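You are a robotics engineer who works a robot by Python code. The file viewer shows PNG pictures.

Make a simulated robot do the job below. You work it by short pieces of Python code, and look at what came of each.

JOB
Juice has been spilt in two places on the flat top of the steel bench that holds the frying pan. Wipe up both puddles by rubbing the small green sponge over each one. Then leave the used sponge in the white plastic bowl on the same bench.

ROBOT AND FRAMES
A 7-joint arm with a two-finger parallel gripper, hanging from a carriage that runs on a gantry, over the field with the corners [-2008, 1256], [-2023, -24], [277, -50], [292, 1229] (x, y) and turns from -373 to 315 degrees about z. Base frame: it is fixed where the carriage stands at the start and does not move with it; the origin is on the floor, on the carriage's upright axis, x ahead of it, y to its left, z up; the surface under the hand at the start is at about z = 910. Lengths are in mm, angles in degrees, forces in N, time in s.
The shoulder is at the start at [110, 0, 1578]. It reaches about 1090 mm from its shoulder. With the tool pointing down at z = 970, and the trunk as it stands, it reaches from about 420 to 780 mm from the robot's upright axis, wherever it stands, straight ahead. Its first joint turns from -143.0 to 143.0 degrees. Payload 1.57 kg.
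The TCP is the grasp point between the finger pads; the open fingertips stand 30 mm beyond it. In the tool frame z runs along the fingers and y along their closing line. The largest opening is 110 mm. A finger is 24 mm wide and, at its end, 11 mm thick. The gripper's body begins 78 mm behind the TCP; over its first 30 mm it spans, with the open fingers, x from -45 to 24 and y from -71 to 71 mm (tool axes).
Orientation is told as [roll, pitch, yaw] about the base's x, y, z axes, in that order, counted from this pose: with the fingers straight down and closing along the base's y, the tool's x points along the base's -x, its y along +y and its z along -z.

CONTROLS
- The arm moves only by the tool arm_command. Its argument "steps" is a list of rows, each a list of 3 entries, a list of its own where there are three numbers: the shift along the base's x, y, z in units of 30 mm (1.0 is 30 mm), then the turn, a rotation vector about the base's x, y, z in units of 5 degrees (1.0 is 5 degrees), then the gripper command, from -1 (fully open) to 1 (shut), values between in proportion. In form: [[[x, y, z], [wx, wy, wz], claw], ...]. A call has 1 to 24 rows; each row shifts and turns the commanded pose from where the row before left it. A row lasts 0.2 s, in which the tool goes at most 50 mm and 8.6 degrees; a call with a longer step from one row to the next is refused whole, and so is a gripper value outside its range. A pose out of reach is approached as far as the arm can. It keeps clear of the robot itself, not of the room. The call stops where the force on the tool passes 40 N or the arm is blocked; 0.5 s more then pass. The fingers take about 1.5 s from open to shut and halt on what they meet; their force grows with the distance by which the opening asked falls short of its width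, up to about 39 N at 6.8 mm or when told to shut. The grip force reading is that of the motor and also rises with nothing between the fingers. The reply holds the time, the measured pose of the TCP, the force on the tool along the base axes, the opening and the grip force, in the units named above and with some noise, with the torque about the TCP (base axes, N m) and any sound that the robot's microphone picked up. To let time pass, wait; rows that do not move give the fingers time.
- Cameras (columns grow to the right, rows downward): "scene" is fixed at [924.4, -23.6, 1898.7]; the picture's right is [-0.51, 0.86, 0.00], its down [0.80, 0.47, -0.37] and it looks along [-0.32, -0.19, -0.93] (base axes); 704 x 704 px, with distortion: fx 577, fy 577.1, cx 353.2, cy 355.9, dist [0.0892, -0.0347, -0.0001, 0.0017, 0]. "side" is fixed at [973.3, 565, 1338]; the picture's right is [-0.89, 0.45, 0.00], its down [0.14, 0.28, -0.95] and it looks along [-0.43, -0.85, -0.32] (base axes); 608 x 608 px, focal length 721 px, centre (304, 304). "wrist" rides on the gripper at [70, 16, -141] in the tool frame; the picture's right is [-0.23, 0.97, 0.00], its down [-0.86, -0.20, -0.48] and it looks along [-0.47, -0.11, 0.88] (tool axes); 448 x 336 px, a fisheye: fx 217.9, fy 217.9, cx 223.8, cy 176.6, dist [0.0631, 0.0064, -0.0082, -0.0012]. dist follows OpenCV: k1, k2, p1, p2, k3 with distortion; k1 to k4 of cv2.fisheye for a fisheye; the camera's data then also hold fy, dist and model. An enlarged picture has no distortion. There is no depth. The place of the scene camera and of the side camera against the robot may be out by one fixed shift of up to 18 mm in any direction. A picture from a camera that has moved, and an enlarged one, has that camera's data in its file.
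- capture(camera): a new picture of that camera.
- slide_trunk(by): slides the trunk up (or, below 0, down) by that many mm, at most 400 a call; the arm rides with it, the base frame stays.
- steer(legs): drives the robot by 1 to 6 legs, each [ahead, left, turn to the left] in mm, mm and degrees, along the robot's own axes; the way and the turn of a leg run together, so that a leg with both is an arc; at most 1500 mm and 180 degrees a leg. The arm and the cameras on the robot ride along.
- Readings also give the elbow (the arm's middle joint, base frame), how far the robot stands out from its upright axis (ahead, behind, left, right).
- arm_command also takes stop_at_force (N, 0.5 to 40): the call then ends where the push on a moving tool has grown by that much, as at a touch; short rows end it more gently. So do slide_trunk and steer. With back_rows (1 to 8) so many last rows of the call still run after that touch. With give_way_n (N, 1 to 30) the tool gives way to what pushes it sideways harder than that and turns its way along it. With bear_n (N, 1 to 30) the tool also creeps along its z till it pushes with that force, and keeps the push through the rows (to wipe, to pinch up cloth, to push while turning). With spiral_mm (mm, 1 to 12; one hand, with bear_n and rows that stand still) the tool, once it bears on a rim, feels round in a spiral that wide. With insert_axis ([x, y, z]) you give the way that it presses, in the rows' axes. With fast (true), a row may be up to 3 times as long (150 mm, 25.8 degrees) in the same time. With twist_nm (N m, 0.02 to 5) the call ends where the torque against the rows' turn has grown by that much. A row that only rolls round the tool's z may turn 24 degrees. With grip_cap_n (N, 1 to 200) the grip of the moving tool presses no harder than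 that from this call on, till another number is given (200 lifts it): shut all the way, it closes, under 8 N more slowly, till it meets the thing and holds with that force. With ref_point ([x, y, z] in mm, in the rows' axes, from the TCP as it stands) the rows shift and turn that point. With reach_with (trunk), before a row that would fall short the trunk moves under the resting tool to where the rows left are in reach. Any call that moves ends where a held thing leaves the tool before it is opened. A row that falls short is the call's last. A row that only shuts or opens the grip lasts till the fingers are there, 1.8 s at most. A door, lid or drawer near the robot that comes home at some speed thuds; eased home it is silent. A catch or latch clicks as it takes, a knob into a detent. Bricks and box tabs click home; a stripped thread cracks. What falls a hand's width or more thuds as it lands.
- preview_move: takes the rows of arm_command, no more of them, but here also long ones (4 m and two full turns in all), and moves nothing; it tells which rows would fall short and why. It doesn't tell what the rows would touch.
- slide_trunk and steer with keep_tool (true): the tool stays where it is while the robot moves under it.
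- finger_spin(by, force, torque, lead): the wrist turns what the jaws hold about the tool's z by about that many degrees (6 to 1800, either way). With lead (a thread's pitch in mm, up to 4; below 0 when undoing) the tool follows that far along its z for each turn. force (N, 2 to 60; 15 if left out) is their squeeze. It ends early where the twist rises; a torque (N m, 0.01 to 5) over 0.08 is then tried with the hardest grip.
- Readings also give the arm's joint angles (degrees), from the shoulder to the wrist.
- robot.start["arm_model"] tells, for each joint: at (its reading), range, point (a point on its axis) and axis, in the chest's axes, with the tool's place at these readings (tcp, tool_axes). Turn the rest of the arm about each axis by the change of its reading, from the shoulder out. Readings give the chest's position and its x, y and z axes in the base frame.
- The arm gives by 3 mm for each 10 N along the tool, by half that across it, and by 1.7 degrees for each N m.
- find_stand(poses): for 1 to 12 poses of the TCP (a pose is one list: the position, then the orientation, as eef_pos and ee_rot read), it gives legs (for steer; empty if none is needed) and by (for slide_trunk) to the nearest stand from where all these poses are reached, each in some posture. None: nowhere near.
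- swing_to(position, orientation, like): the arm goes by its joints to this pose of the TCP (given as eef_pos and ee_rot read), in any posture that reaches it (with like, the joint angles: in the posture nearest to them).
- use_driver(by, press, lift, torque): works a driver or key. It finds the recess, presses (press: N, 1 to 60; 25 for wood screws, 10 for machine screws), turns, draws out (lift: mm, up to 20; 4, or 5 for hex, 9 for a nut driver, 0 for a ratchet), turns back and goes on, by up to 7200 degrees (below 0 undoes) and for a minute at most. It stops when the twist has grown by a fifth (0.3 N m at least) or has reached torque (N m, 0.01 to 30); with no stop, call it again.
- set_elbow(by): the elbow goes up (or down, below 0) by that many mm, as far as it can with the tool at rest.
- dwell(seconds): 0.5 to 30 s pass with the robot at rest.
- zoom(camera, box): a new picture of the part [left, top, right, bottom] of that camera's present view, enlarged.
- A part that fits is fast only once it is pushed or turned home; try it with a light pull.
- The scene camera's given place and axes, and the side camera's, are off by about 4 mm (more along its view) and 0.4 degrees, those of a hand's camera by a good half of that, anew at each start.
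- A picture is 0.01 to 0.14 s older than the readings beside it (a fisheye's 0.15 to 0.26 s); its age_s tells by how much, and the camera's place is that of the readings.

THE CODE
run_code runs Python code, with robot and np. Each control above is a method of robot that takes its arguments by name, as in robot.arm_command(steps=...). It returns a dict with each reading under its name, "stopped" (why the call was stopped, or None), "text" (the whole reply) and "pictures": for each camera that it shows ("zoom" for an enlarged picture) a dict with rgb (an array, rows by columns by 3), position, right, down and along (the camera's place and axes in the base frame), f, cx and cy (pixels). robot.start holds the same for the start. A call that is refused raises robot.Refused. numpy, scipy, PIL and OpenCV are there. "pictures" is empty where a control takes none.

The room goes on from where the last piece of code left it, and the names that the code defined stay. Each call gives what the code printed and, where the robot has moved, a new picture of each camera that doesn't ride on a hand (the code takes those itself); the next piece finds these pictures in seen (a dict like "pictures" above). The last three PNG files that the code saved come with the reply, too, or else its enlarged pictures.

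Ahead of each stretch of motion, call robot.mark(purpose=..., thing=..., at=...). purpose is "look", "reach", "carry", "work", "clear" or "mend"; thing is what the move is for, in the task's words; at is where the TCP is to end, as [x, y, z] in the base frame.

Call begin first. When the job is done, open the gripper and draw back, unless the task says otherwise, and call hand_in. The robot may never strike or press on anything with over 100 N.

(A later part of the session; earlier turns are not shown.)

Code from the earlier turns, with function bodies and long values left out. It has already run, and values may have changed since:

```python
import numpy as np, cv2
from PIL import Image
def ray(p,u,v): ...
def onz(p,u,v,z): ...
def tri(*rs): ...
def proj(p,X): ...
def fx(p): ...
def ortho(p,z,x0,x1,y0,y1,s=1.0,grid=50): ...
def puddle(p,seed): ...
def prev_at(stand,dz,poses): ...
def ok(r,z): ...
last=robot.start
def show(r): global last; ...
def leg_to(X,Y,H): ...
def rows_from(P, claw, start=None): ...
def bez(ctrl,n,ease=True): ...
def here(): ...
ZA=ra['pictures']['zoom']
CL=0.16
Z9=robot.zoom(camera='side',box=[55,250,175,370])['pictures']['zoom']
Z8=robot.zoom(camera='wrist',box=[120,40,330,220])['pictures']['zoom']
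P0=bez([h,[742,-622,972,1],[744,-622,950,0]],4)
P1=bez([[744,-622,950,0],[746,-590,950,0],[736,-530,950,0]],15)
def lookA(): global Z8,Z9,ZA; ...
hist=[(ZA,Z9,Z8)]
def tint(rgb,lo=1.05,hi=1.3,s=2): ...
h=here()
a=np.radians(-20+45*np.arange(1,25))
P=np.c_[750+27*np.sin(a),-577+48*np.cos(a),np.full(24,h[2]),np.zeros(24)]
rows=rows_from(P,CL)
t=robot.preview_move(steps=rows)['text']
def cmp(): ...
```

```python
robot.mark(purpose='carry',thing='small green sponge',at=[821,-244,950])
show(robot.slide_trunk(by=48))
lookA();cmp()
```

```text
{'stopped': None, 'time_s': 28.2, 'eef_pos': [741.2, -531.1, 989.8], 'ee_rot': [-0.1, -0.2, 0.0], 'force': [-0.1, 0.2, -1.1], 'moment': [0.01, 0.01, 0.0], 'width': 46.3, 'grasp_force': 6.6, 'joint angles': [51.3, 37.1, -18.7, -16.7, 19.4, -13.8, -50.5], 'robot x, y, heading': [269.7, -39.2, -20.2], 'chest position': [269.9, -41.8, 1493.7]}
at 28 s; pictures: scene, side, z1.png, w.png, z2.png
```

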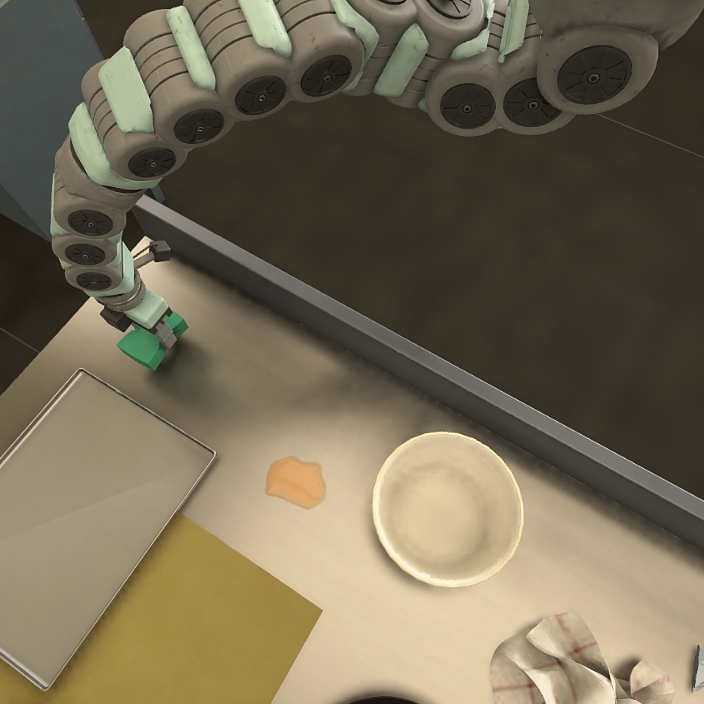

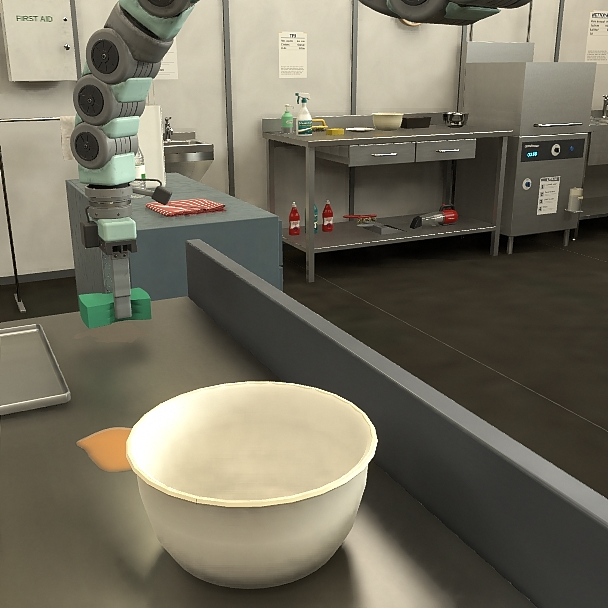

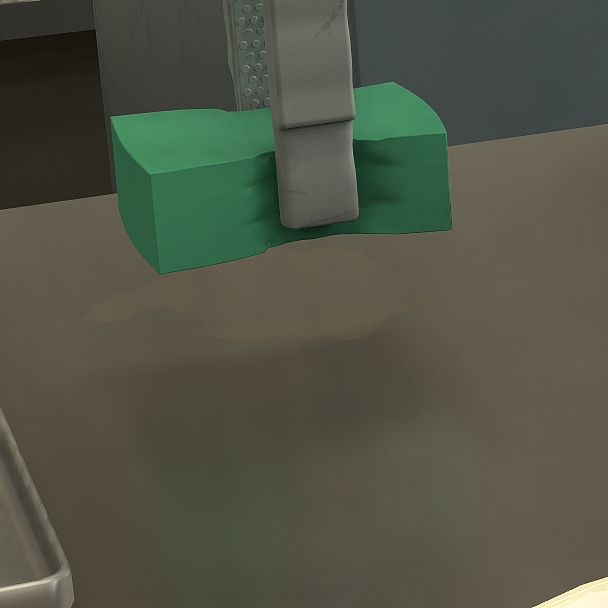

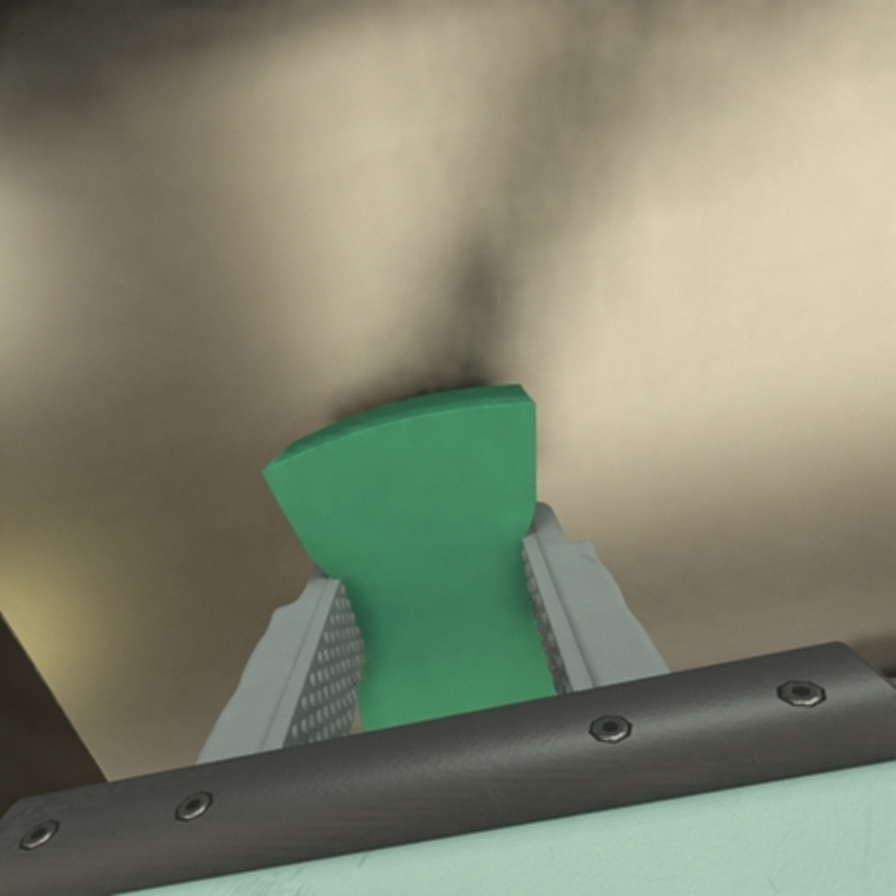

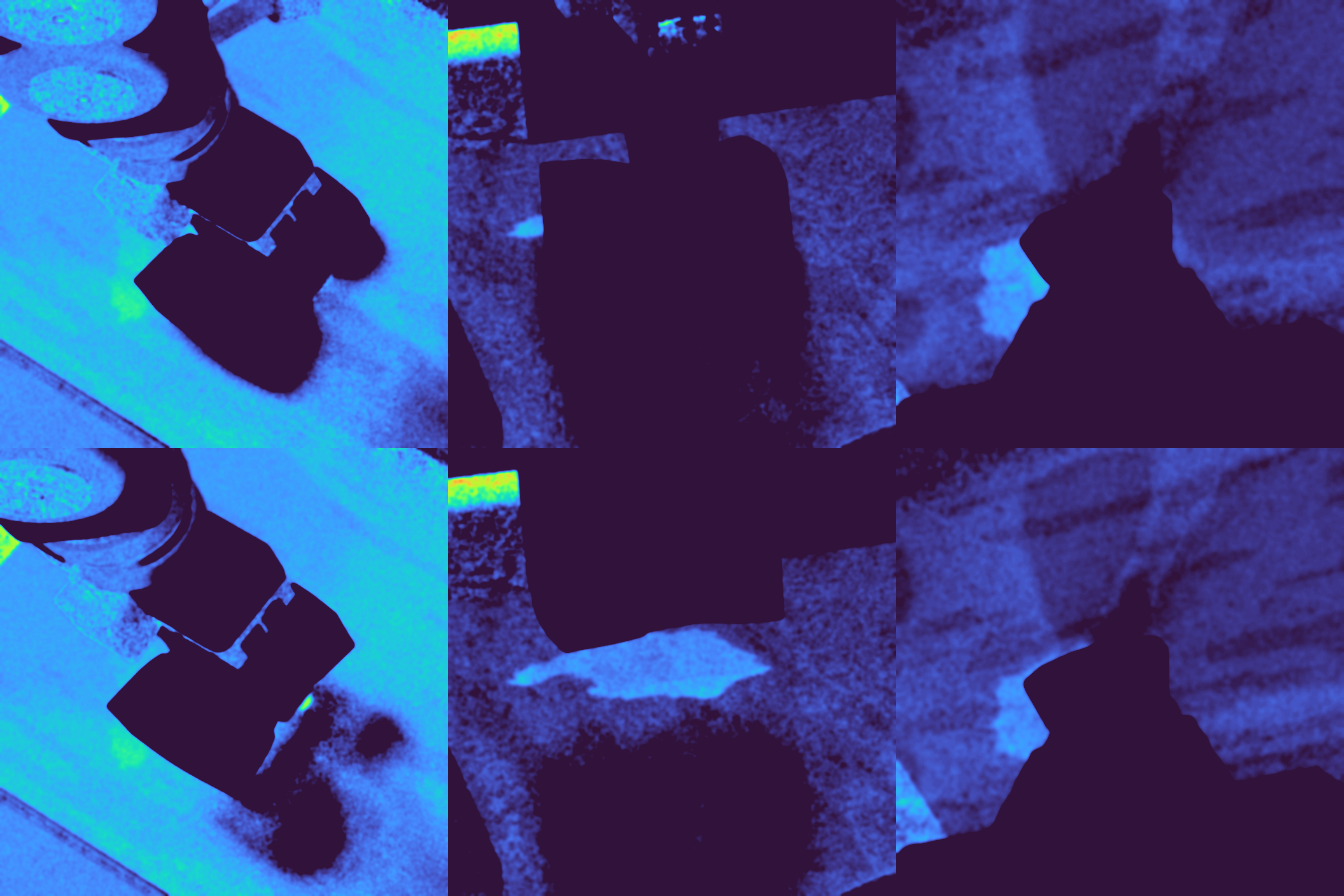

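```python
def rg(p,u,v,k=6):
    f=p['rgb'][v-k:v+k+1,u-k:u+k+1].reshape(-1,3).mean(0);return f[0]/f[1]
for H in hist:
    print(round(rg(H[0],200,478)-(rg(H[0],150,490)+rg(H[0],200,540))/2,4), round(rg(H[1],108,312,4)-rg(H[1],60,312),4))
ZB=robot.zoom(camera='scene',box=[235,420,355,540])['pictures']['zoom']
Image.fromarray(ortho(fx(ZB),910,730,930,-300,-80,s=4,grid=20)).save('w.png')
```

```text
0.0493 0.0957
0.0274 0.0507
0.0248 0.0476
at 28 s; pictures: w.png
```

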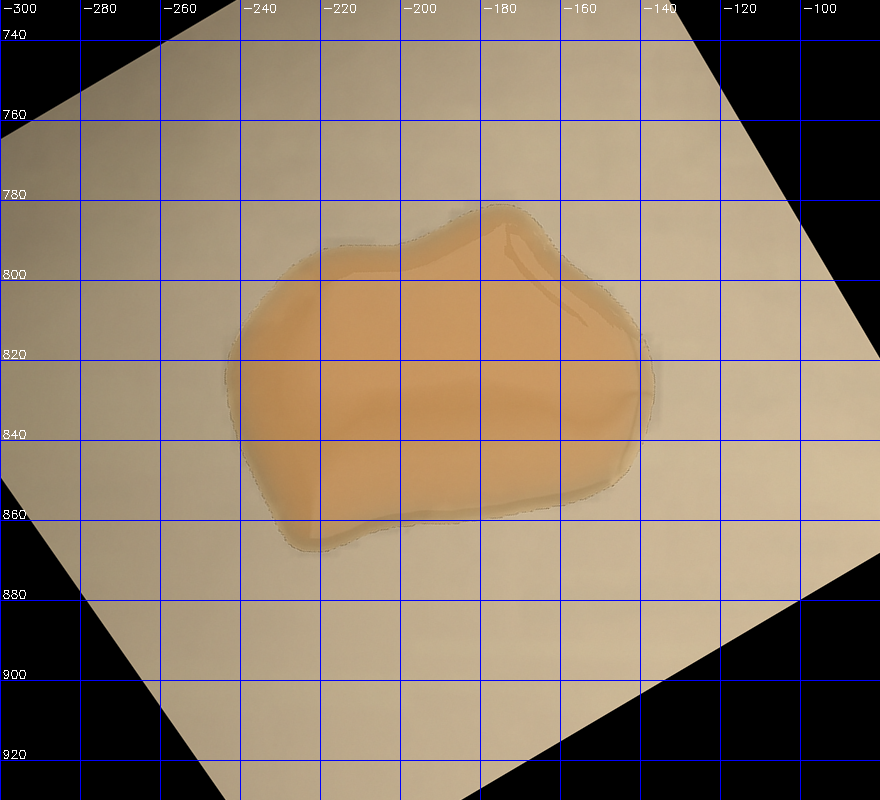

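```python
robot.mark(purpose='carry',thing='small green sponge',at=[818,-246,949])
show(robot.steer(legs=[leg_to(122,-40,8)]))
def lookB():
    global ZB,Z9,Z8
    ZB=robot.zoom(camera='scene',box=[225,410,365,550])['pictures']['zoom']
    Z9=robot.zoom(camera='side',box=[40,360,190,510])['pictures']['zoom']
    Z8=robot.zoom(camera='wrist',box=[100,30,350,230])['pictures']['zoom']
    Image.fromarray(ortho(fx(ZB),910,730,930,-300,-80,s=4,grid=50)).save('z2.png')
    Image.fromarray(Z9['rgb']).save('z1.png');Image.fromarray(Z8['rgb']).resize((896,896)).save('w.png')
if not last['stopped']:
    h=here()
    P0=bez([h,[816,-247,982,2],[818,-246,948,0]],6)
    P1=bez([[818,-246,948,0],[817,-143,948,0]],16)
    t=robot.preview_move(steps=rows_from(np.r_[P0,P1-[0,0,4,0]],CL))['text'];print(t)
    if 'every row' in t:
        show(robot.arm_command(steps=rows_from(P0,CL)))
        if not last['stopped']:
            robot.mark(purpose='work',thing='second juice puddle',at=[817,-143,945])
            show(robot.arm_command(steps=rows_from(P1,CL,start=P0[-1]),bear_n=4))
lookB()
```

```text
{'stopped': None, 'time_s': 30.1, 'eef_pos': [768.5, -249.0, 989.5], 'ee_rot': [-0.3, -0.4, 28.2], 'force': [0.1, 0.4, 0.2], 'moment': [-0.01, 0.03, -0.04], 'width': 46.3, 'grasp_force': 6.3, 'joint angles': [51.2, 37.1, -18.8, -16.7, 19.4, -13.8, -50.5], 'robot x, y, heading': [122.5, -43.1, 8.1], 'chest position': [122.1, -40.8, 1492.7]}
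every row is in reach
{'stopped': None, 'time_s': 31.9, 'eef_pos': [818.4, -245.0, 949.1], 'ee_rot': [-0.4, -0.1, 0.1], 'force': [0.2, -0.4, 0.2], 'moment': [0.02, 0.04, 0.0], 'width': 46.3, 'grasp_force': 7.4, 'joint angles': [50.6, 30.3, -15.5, -8.0, 0.2, -19.6, -11.5], 'robot x, y, heading': [122.2, -43.1, 8.1], 'chest position': [122.8, -41.4, 1492.2]}
["joints allow a turn about the tool's z of: [200.0, -160.0]"]
{'stopped': None, 'time_s': 35.5, 'eef_pos': [817.2, -143.8, 945.1], 'ee_rot': [-0.5, -0.1, 0.0], 'force': [-0.7, -1.5, 3.4], 'moment': [-0.06, 0.0, 0.01], 'width': 46.3, 'grasp_force': 6.7, 'joint angles': [45.5, 32.5, -19.9, -11.6, 5.6, -16.5, -1.4], 'robot x, y, heading': [122.2, -43.1, 8.1], 'chest position': [123.0, -41.5, 1492.2]}
["joints allow a turn about the tool's z of: [200.0, -170.0]"]
at 35 s; pictures: scene, side, z2.png, z1.png, w.png
```

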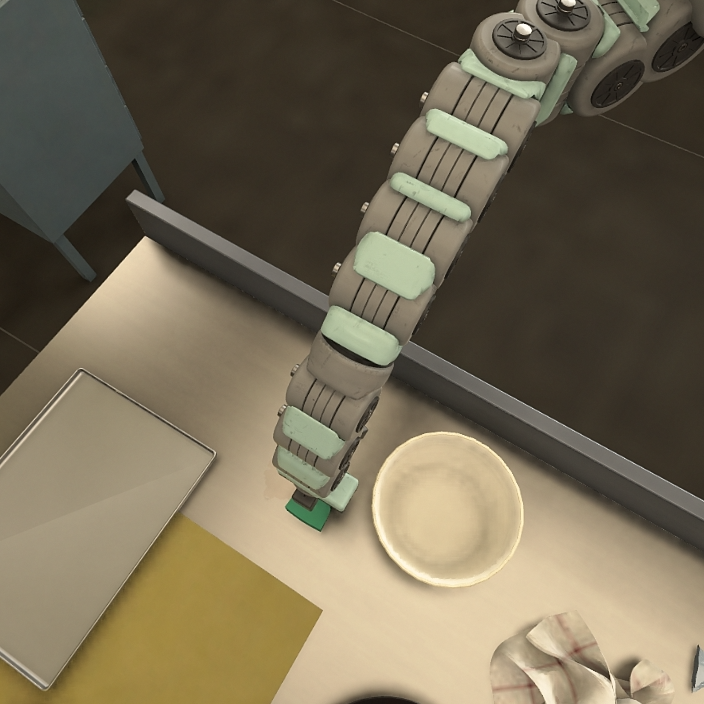

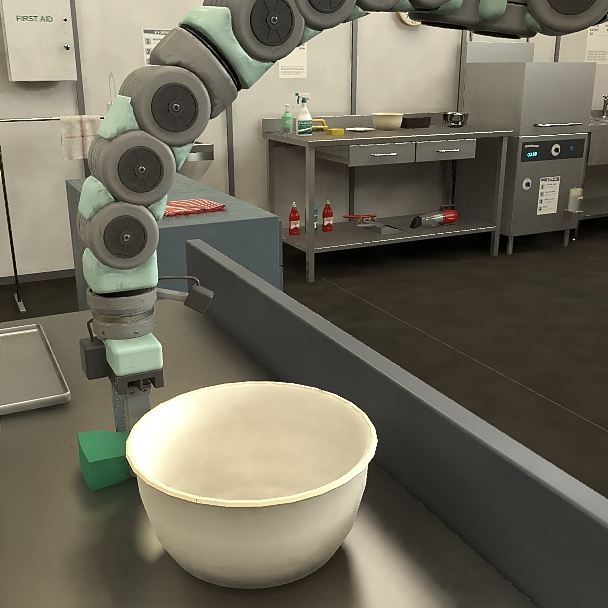

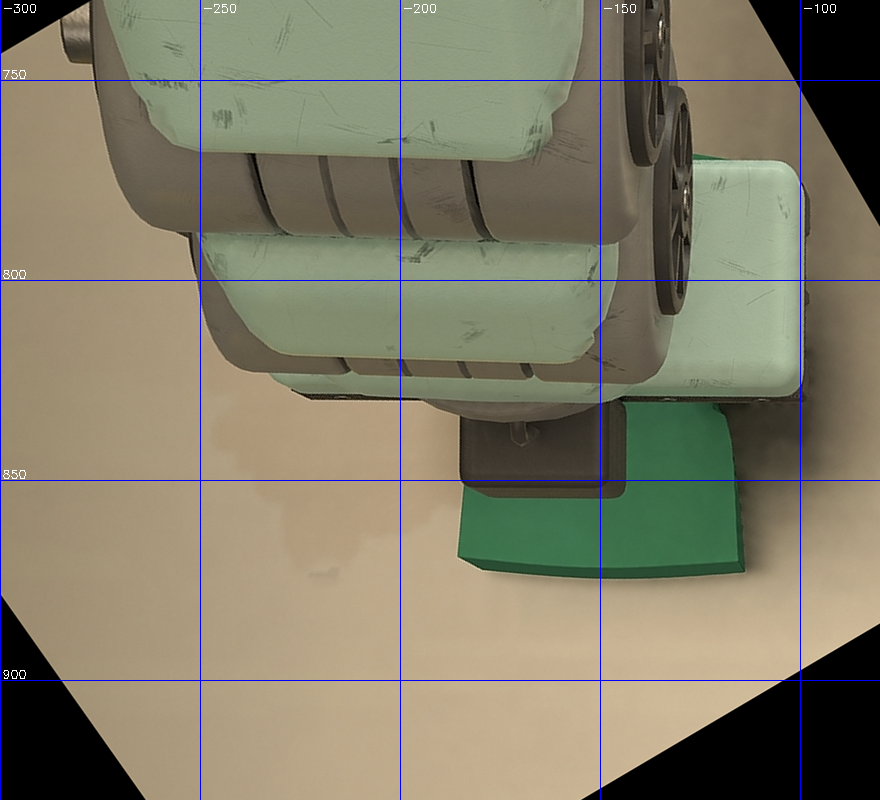

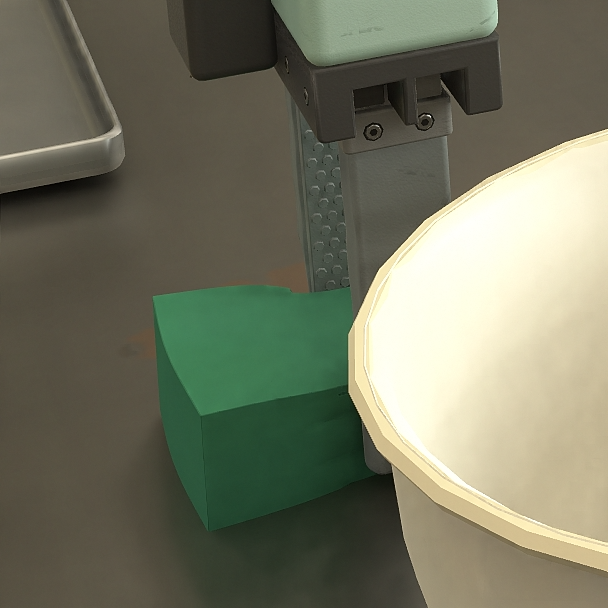

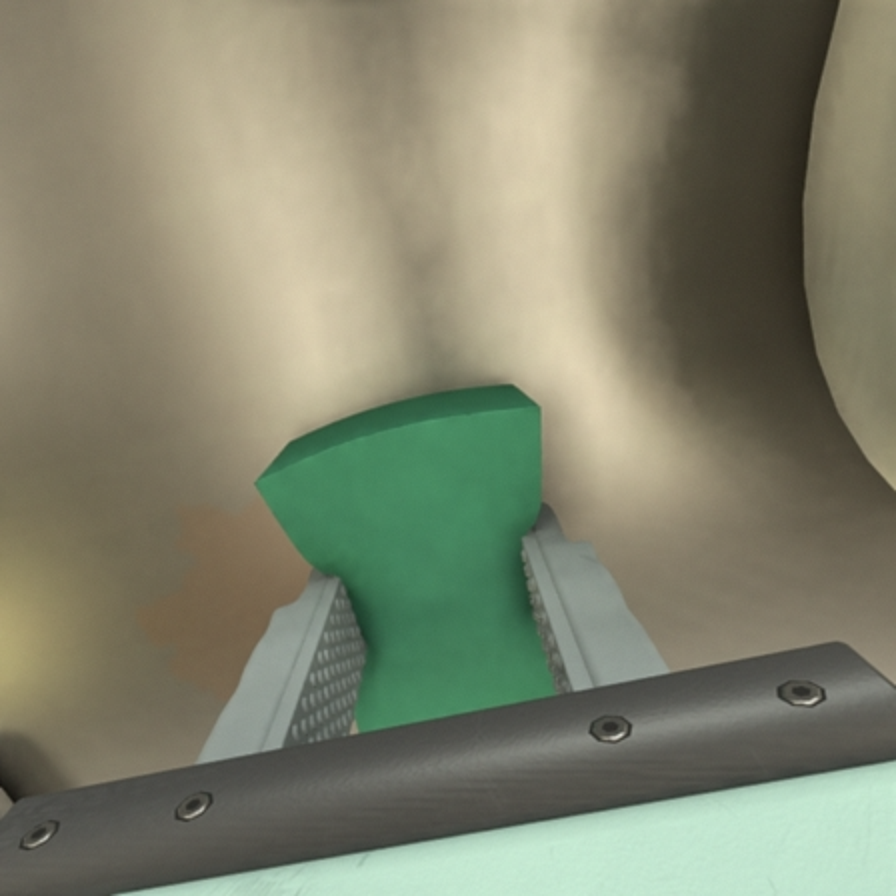

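```python
robot.mark(purpose='work',thing='second juice puddle',at=[819,-144,945])
h=here()
a=np.radians(30*np.arange(1,25))
P=np.c_[819+21*np.sin(a),-193+49*np.cos(a),np.full(24,h[2]),np.zeros(24)]
rows=rows_from(P,CL)
t=robot.preview_move(steps=rows)['text'];print(t)
if 'every row' in t:
    show(robot.arm_command(steps=rows,bear_n=4.5))
lookB()
ZA=robot.zoom(camera='scene',box=[85,270,215,400])['pictures']['zoom']
Image.fromarray(np.hstack([ZA['rgb'],tint(ZA['rgb'],1.08,1.2)])).save('z1.png')
```

```text
every row is in reach
{'stopped': None, 'time_s': 40.8, 'eef_pos': [819.2, -142.9, 944.0], 'ee_rot': [-0.4, -0.1, 0.0], 'force': [-2.3, -1.5, 5.6], 'moment': [-0.06, 0.01, 0.02], 'width': 46.3, 'grasp_force': 6.5, 'joint angles': [40.6, 32.9, -16.6, -12.7, 6.2, -15.5, -3.7], 'robot x, y, heading': [122.1, -43.1, 8.1], 'chest position': [122.8, -41.5, 1492.2]}
["joints allow a turn about the tool's z of: [190.0, -170.0]"]
at 41 s; pictures: scene, side, z2.png, w.png, z1.png
```

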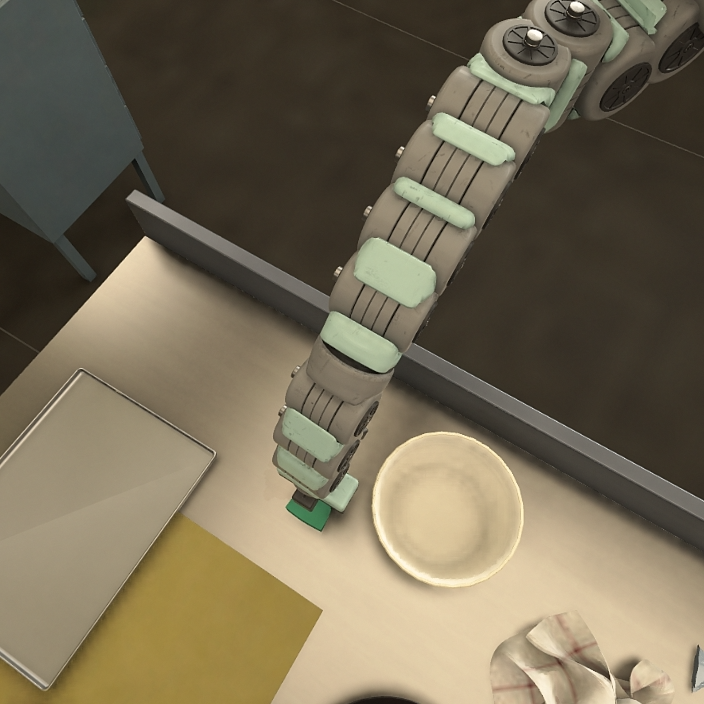

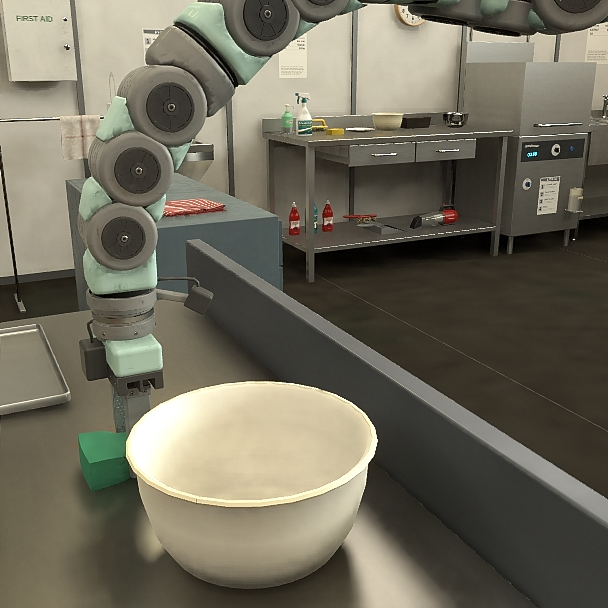

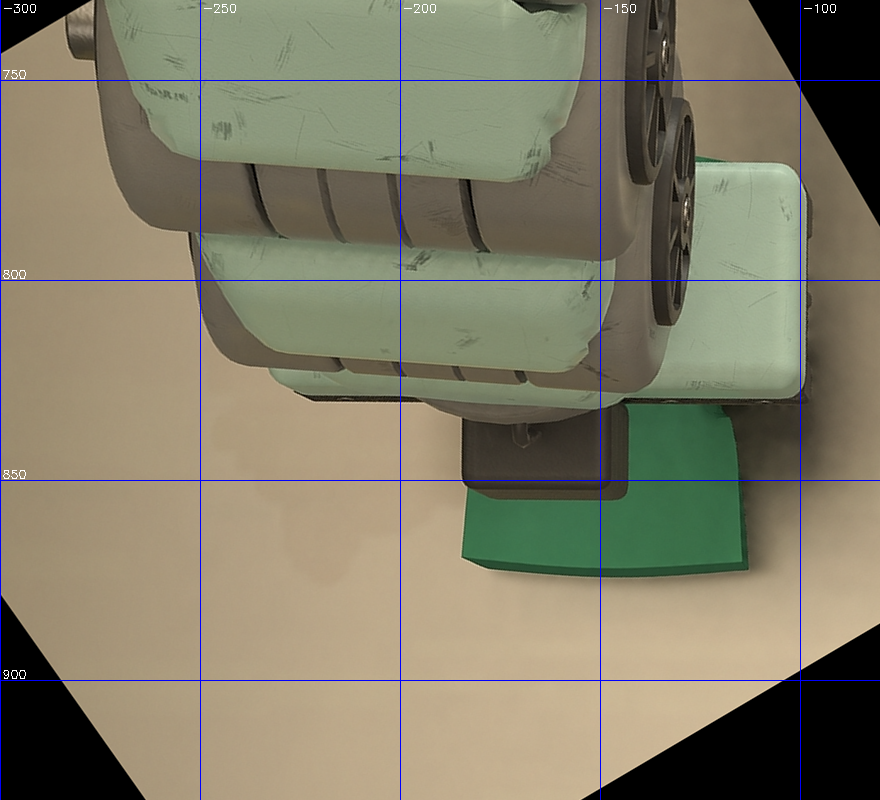

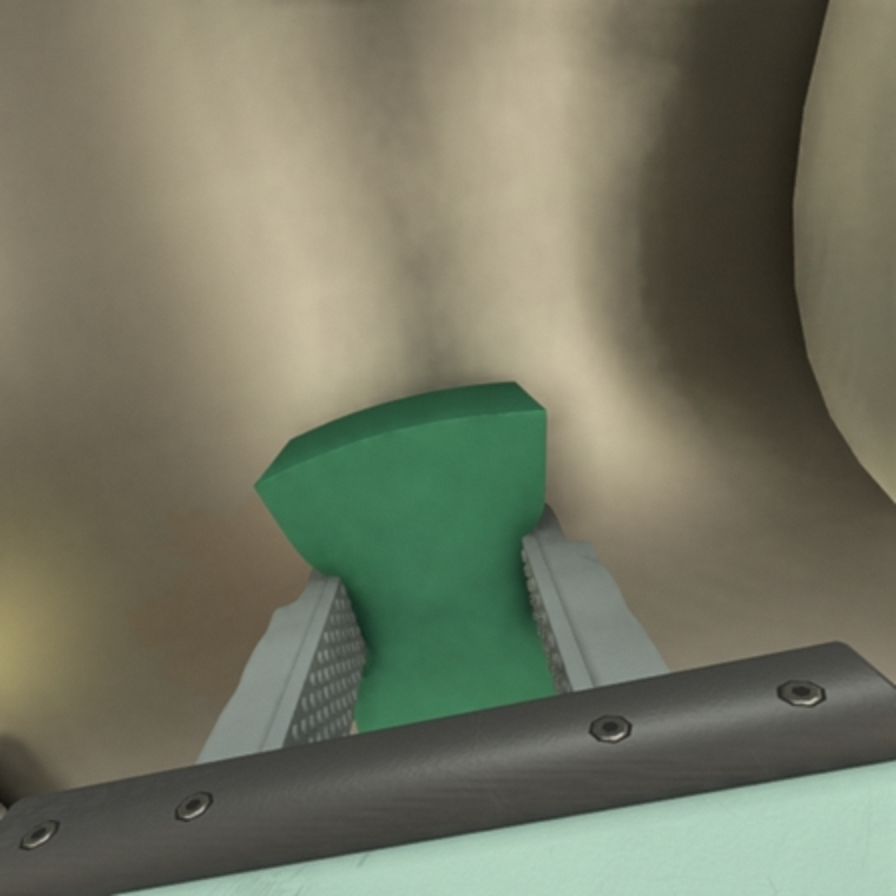

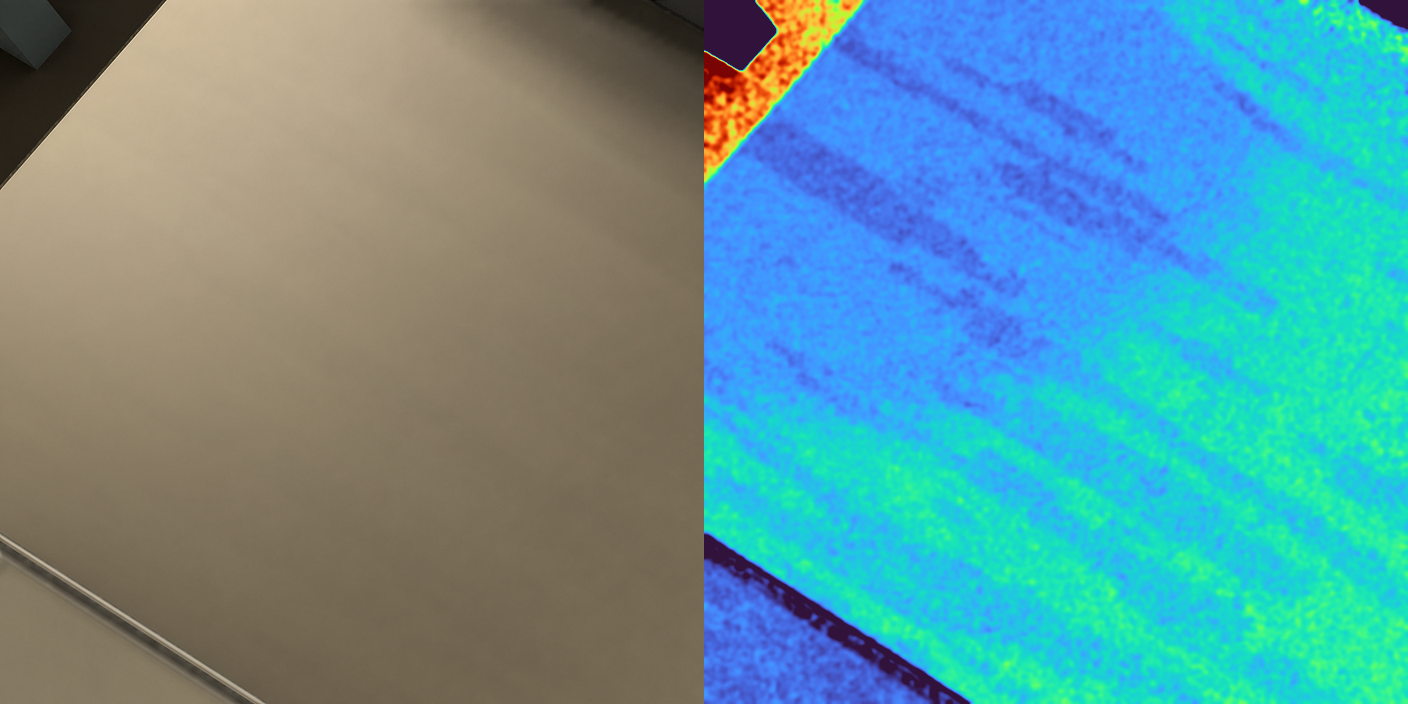

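```python
h=here()
Pq=np.r_[bez([h+[0,0,3,0],[746,35,945,0]],7),[[746,35,880,0],[746,35,808,0],[746,35,900,0],[746,35,980,0]]]
t=robot.preview_move(steps=rows_from(Pq,CL))['text'];print(t)
if 'every row' in t:
    robot.mark(purpose='carry',thing='used sponge to the white plastic bowl',at=[746,35,955])
    show(robot.slide_trunk(by=142))
    if not last['stopped'] and last['eef_pos'][2]>1078:
        h=here()
        P=bez([h,[775,-35,h[2]+3,0],[746,35,h[2]+3,0],[746,35,1040,0]],9)
        rows=rows_from(P,CL);print(P)
        t=robot.preview_move(steps=rows)['text'];print(t)
        if 'every row' in t: show(robot.arm_command(steps=rows))
    lookB()
    W2=robot.capture(camera='wrist')['pictures']['wrist'];Image.fromarray(W2['rgb']).resize((896,672)).save('w.png')
```

```text
every row is in reach
{'stopped': None, 'time_s': 42.9, 'eef_pos': [819.2, -142.9, 1083.8], 'ee_rot': [-0.3, -0.3, 0.0], 'force': [0.2, -0.2, 0.7], 'moment': [-0.01, -0.02, -0.06], 'width': 46.3, 'grasp_force': 6.8, 'joint angles': [40.9, 32.9, -16.8, -12.6, 6.2, -15.6, -3.7], 'robot x, y, heading': [122.2, -43.1, 8.1], 'chest position': [123.2, -40.7, 1633.2]}
[[ 811.3 -123.5 1084.3    0. ]
 [ 799.2  -94.2 1084.8    0. ]
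 [ 785.4  -60.6 1084.6    0. ]
 [ 772.   -28.  1082.6    0. ]
 [ 760.8   -0.7 1077.7    0. ]
 [ 752.8   18.7 1069.6    0. ]
 [ 748.2   29.8 1059.     0. ]
 [ 746.3   34.2 1048.1    0. ]
 [ 746.    35.  1040.     0. ]]
every row is in reach
{'stopped': None, 'time_s': 45.2, 'eef_pos': [745.9, 35.9, 1040.1], 'ee_rot': [-0.1, -0.2, 0.0], 'force': [0.7, 0.5, 0.1], 'moment': [-0.01, 0.01, 0.0], 'width': 46.3, 'grasp_force': 6.8, 'joint angles': [41.6, 33.1, -32.5, -14.8, 14.3, -11.9, 19.4], 'robot x, y, heading': [122.2, -43.1, 8.1], 'chest position': [123.8, -41.3, 1634.4]}
["joints allow a turn about the tool's z of: [160.0, -200.0]"]
at 45 s; pictures: scene, side, z2.png, z1.png, w.png
```

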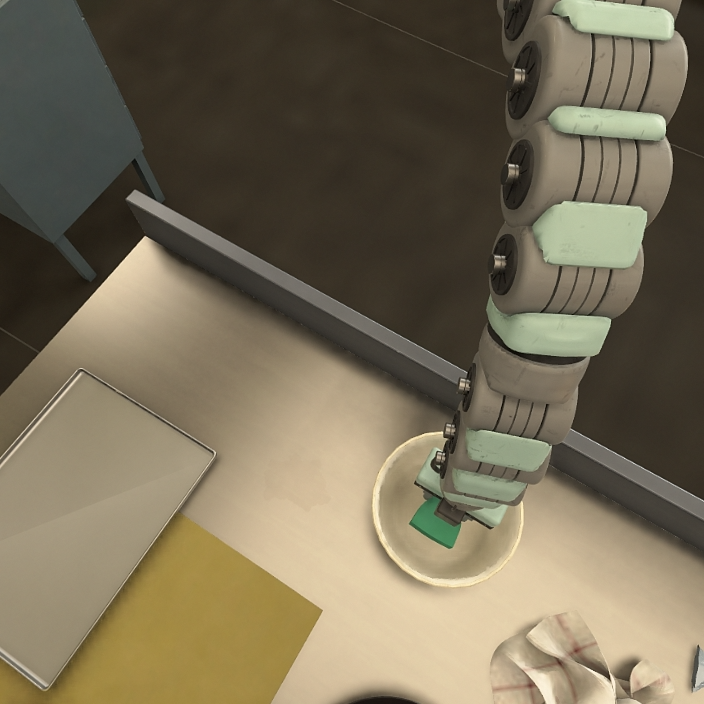

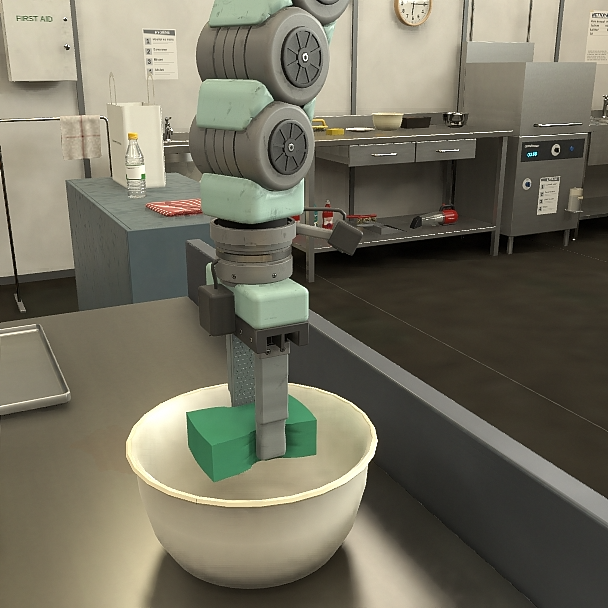

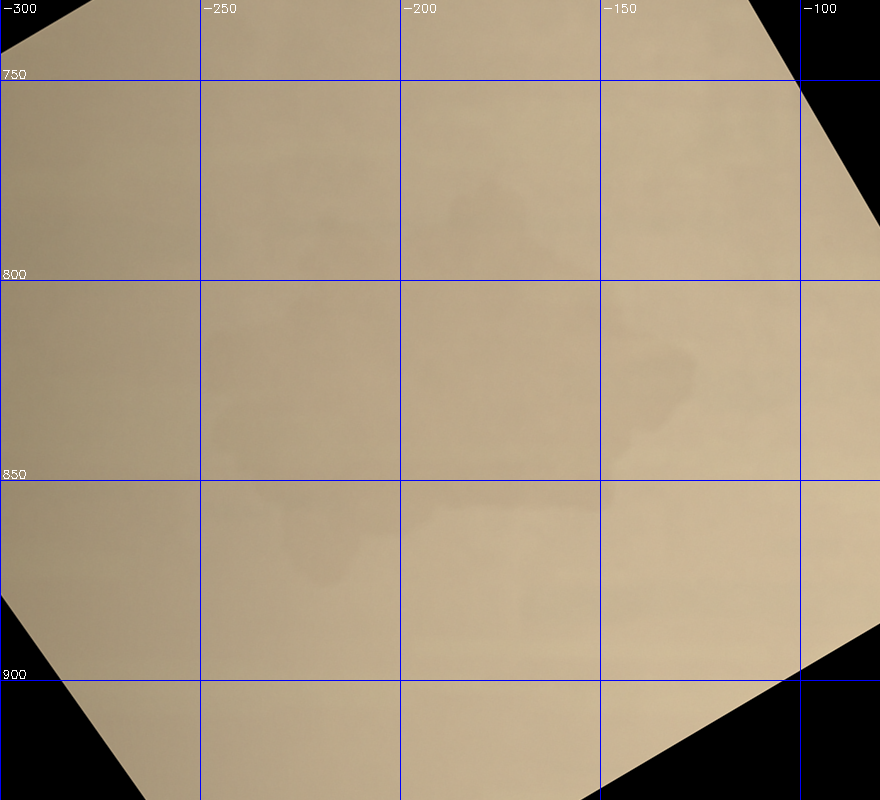

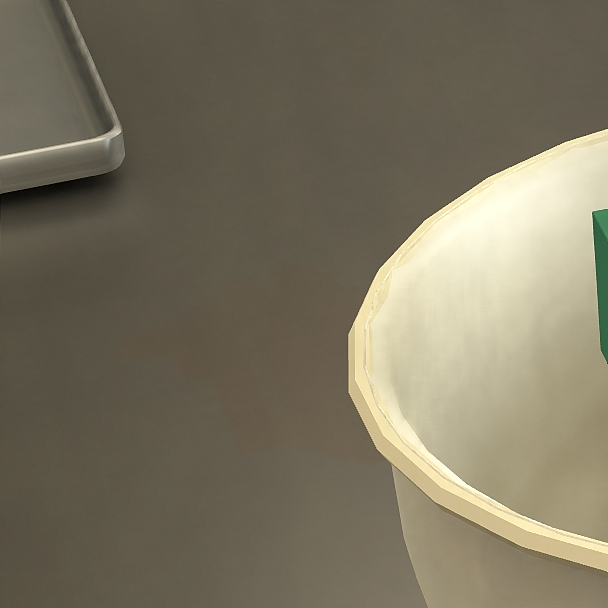

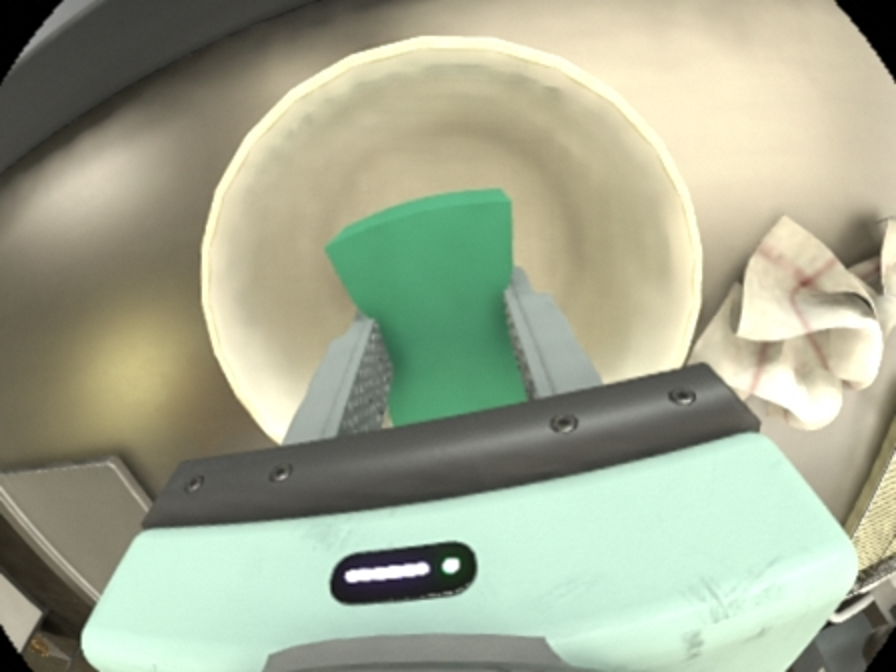

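```python
robot.mark(purpose='carry',thing='used sponge to the white plastic bowl',at=[746,35,953])
h=here()
show(robot.arm_command(steps=rows_from(bez([h,[746,35,966,0]],4),CL)))
if not last['stopped'] and last['force'][2]<2:
    show(robot.arm_command(steps=[[[0,0,-3/30],[0,0,0],CL]]*6,stop_at_force=2))
W2=robot.capture(camera='wrist')['pictures']['wrist'];Image.fromarray(W2['rgb']).resize((896,672)).save('w.png')
```

```text
{'stopped': None, 'time_s': 46.4, 'eef_pos': [746.6, 33.8, 967.1], 'ee_rot': [-0.1, -0.2, 0.0], 'force': [1.0, 0.2, 0.6], 'moment': [0.03, 0.02, 0.0], 'width': 46.3, 'grasp_force': 7.0, 'joint angles': [39.8, 26.8, -25.3, -11.3, -12.1, -13.0, 28.0], 'robot x, y, heading': [122.2, -43.1, 8.1], 'chest position': [123.8, -41.3, 1633.9]}
["joints allow a turn about the tool's z of: [180.0, -200.0]"]
{'stopped': "stopped in row 6: the force on the tool changed by as much as was asked; the commanded pose now lies on the row's line, as far along as the tool got", 'time_s': 48.3, 'eef_pos': [744.4, 34.6, 952.4], 'ee_rot': [-0.1, -0.2, 0.0], 'force': [0.3, -0.8, 0.6], 'moment': [-0.02, 0.01, -0.01], 'width': 46.3, 'grasp_force': 6.5, 'joint angles': [37.9, 25.8, -23.4, -10.8, -14.7, -13.0, 27.8], 'robot x, y, heading': [122.2, -43.1, 8.1], 'chest position': [122.9, -41.9, 1634.9]}
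["joints allow a turn about the tool's z of: [180.0, -200.0]", "stopped in row 6: the force on the tool changed by as much as was asked; the commanded pose now lies on the row's line, as far along as the tool got"]
at 48 s; pictures: scene, side, w.png
```

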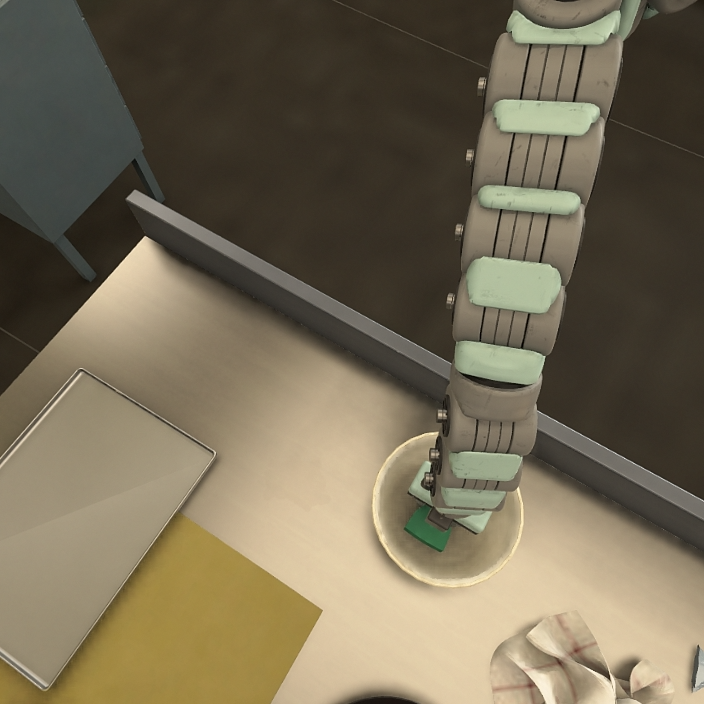

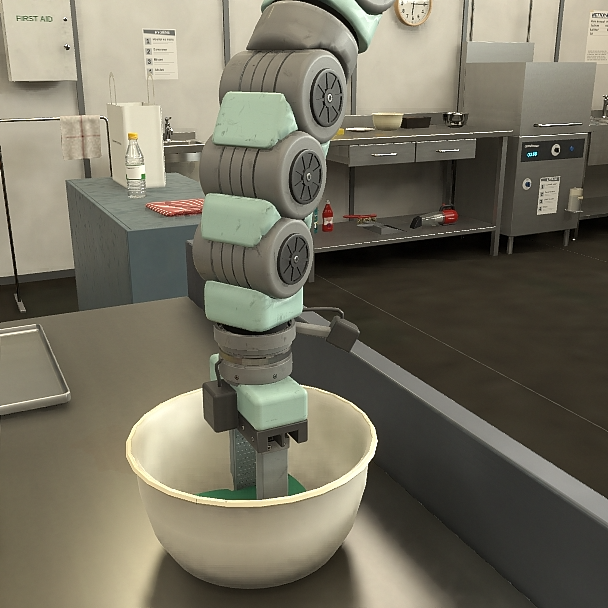

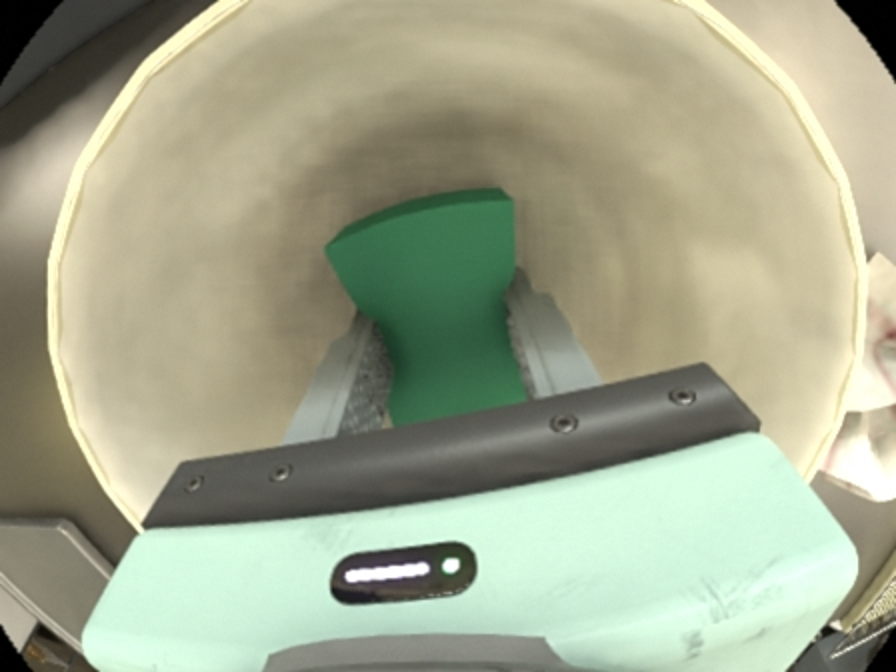

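```python
h=here()
P=bez([h,h+[0,0,110,0],[785,55,1150,0]],7)
rows=[[[0,0,0],[0,0,0],-0.5]]+rows_from(P,[-0.5,-0.55,-0.7,-0.85,-1,-1,-1])
t=robot.preview_move(steps=rows)['text'];print(t)
if 'every row' in t:
    robot.mark(purpose='clear',thing='used sponge in the white plastic bowl',at=[785,55,1150])
    show(robot.arm_command(steps=rows))
W2=robot.capture(camera='wrist')['pictures']['wrist'];Image.fromarray(W2['rgb']).resize((896,672)).save('w.png')
ZF=robot.zoom(camera='scene',box=[80,250,420,590])['pictures']['zoom']
Image.fromarray(np.hstack([ZF['rgb'],tint(ZF['rgb'],1.08,1.2)])).save('z1.png')
Image.fromarray(robot.zoom(camera='side',box=[20,280,260,520])['pictures']['zoom']['rgb']).save('z2.png')
```

```text
would fall short: row 7 (row 7: joint 2, 3 at its end (1 is at the shoulder); short by 10.0 mm and 0.0 degrees; another posture of the arm reaches the last pose; with reach_with the robot looks for a place from which the rows are in reach)
at 48 s; pictures: scene, side, w.png, z1.png, z2.png
```

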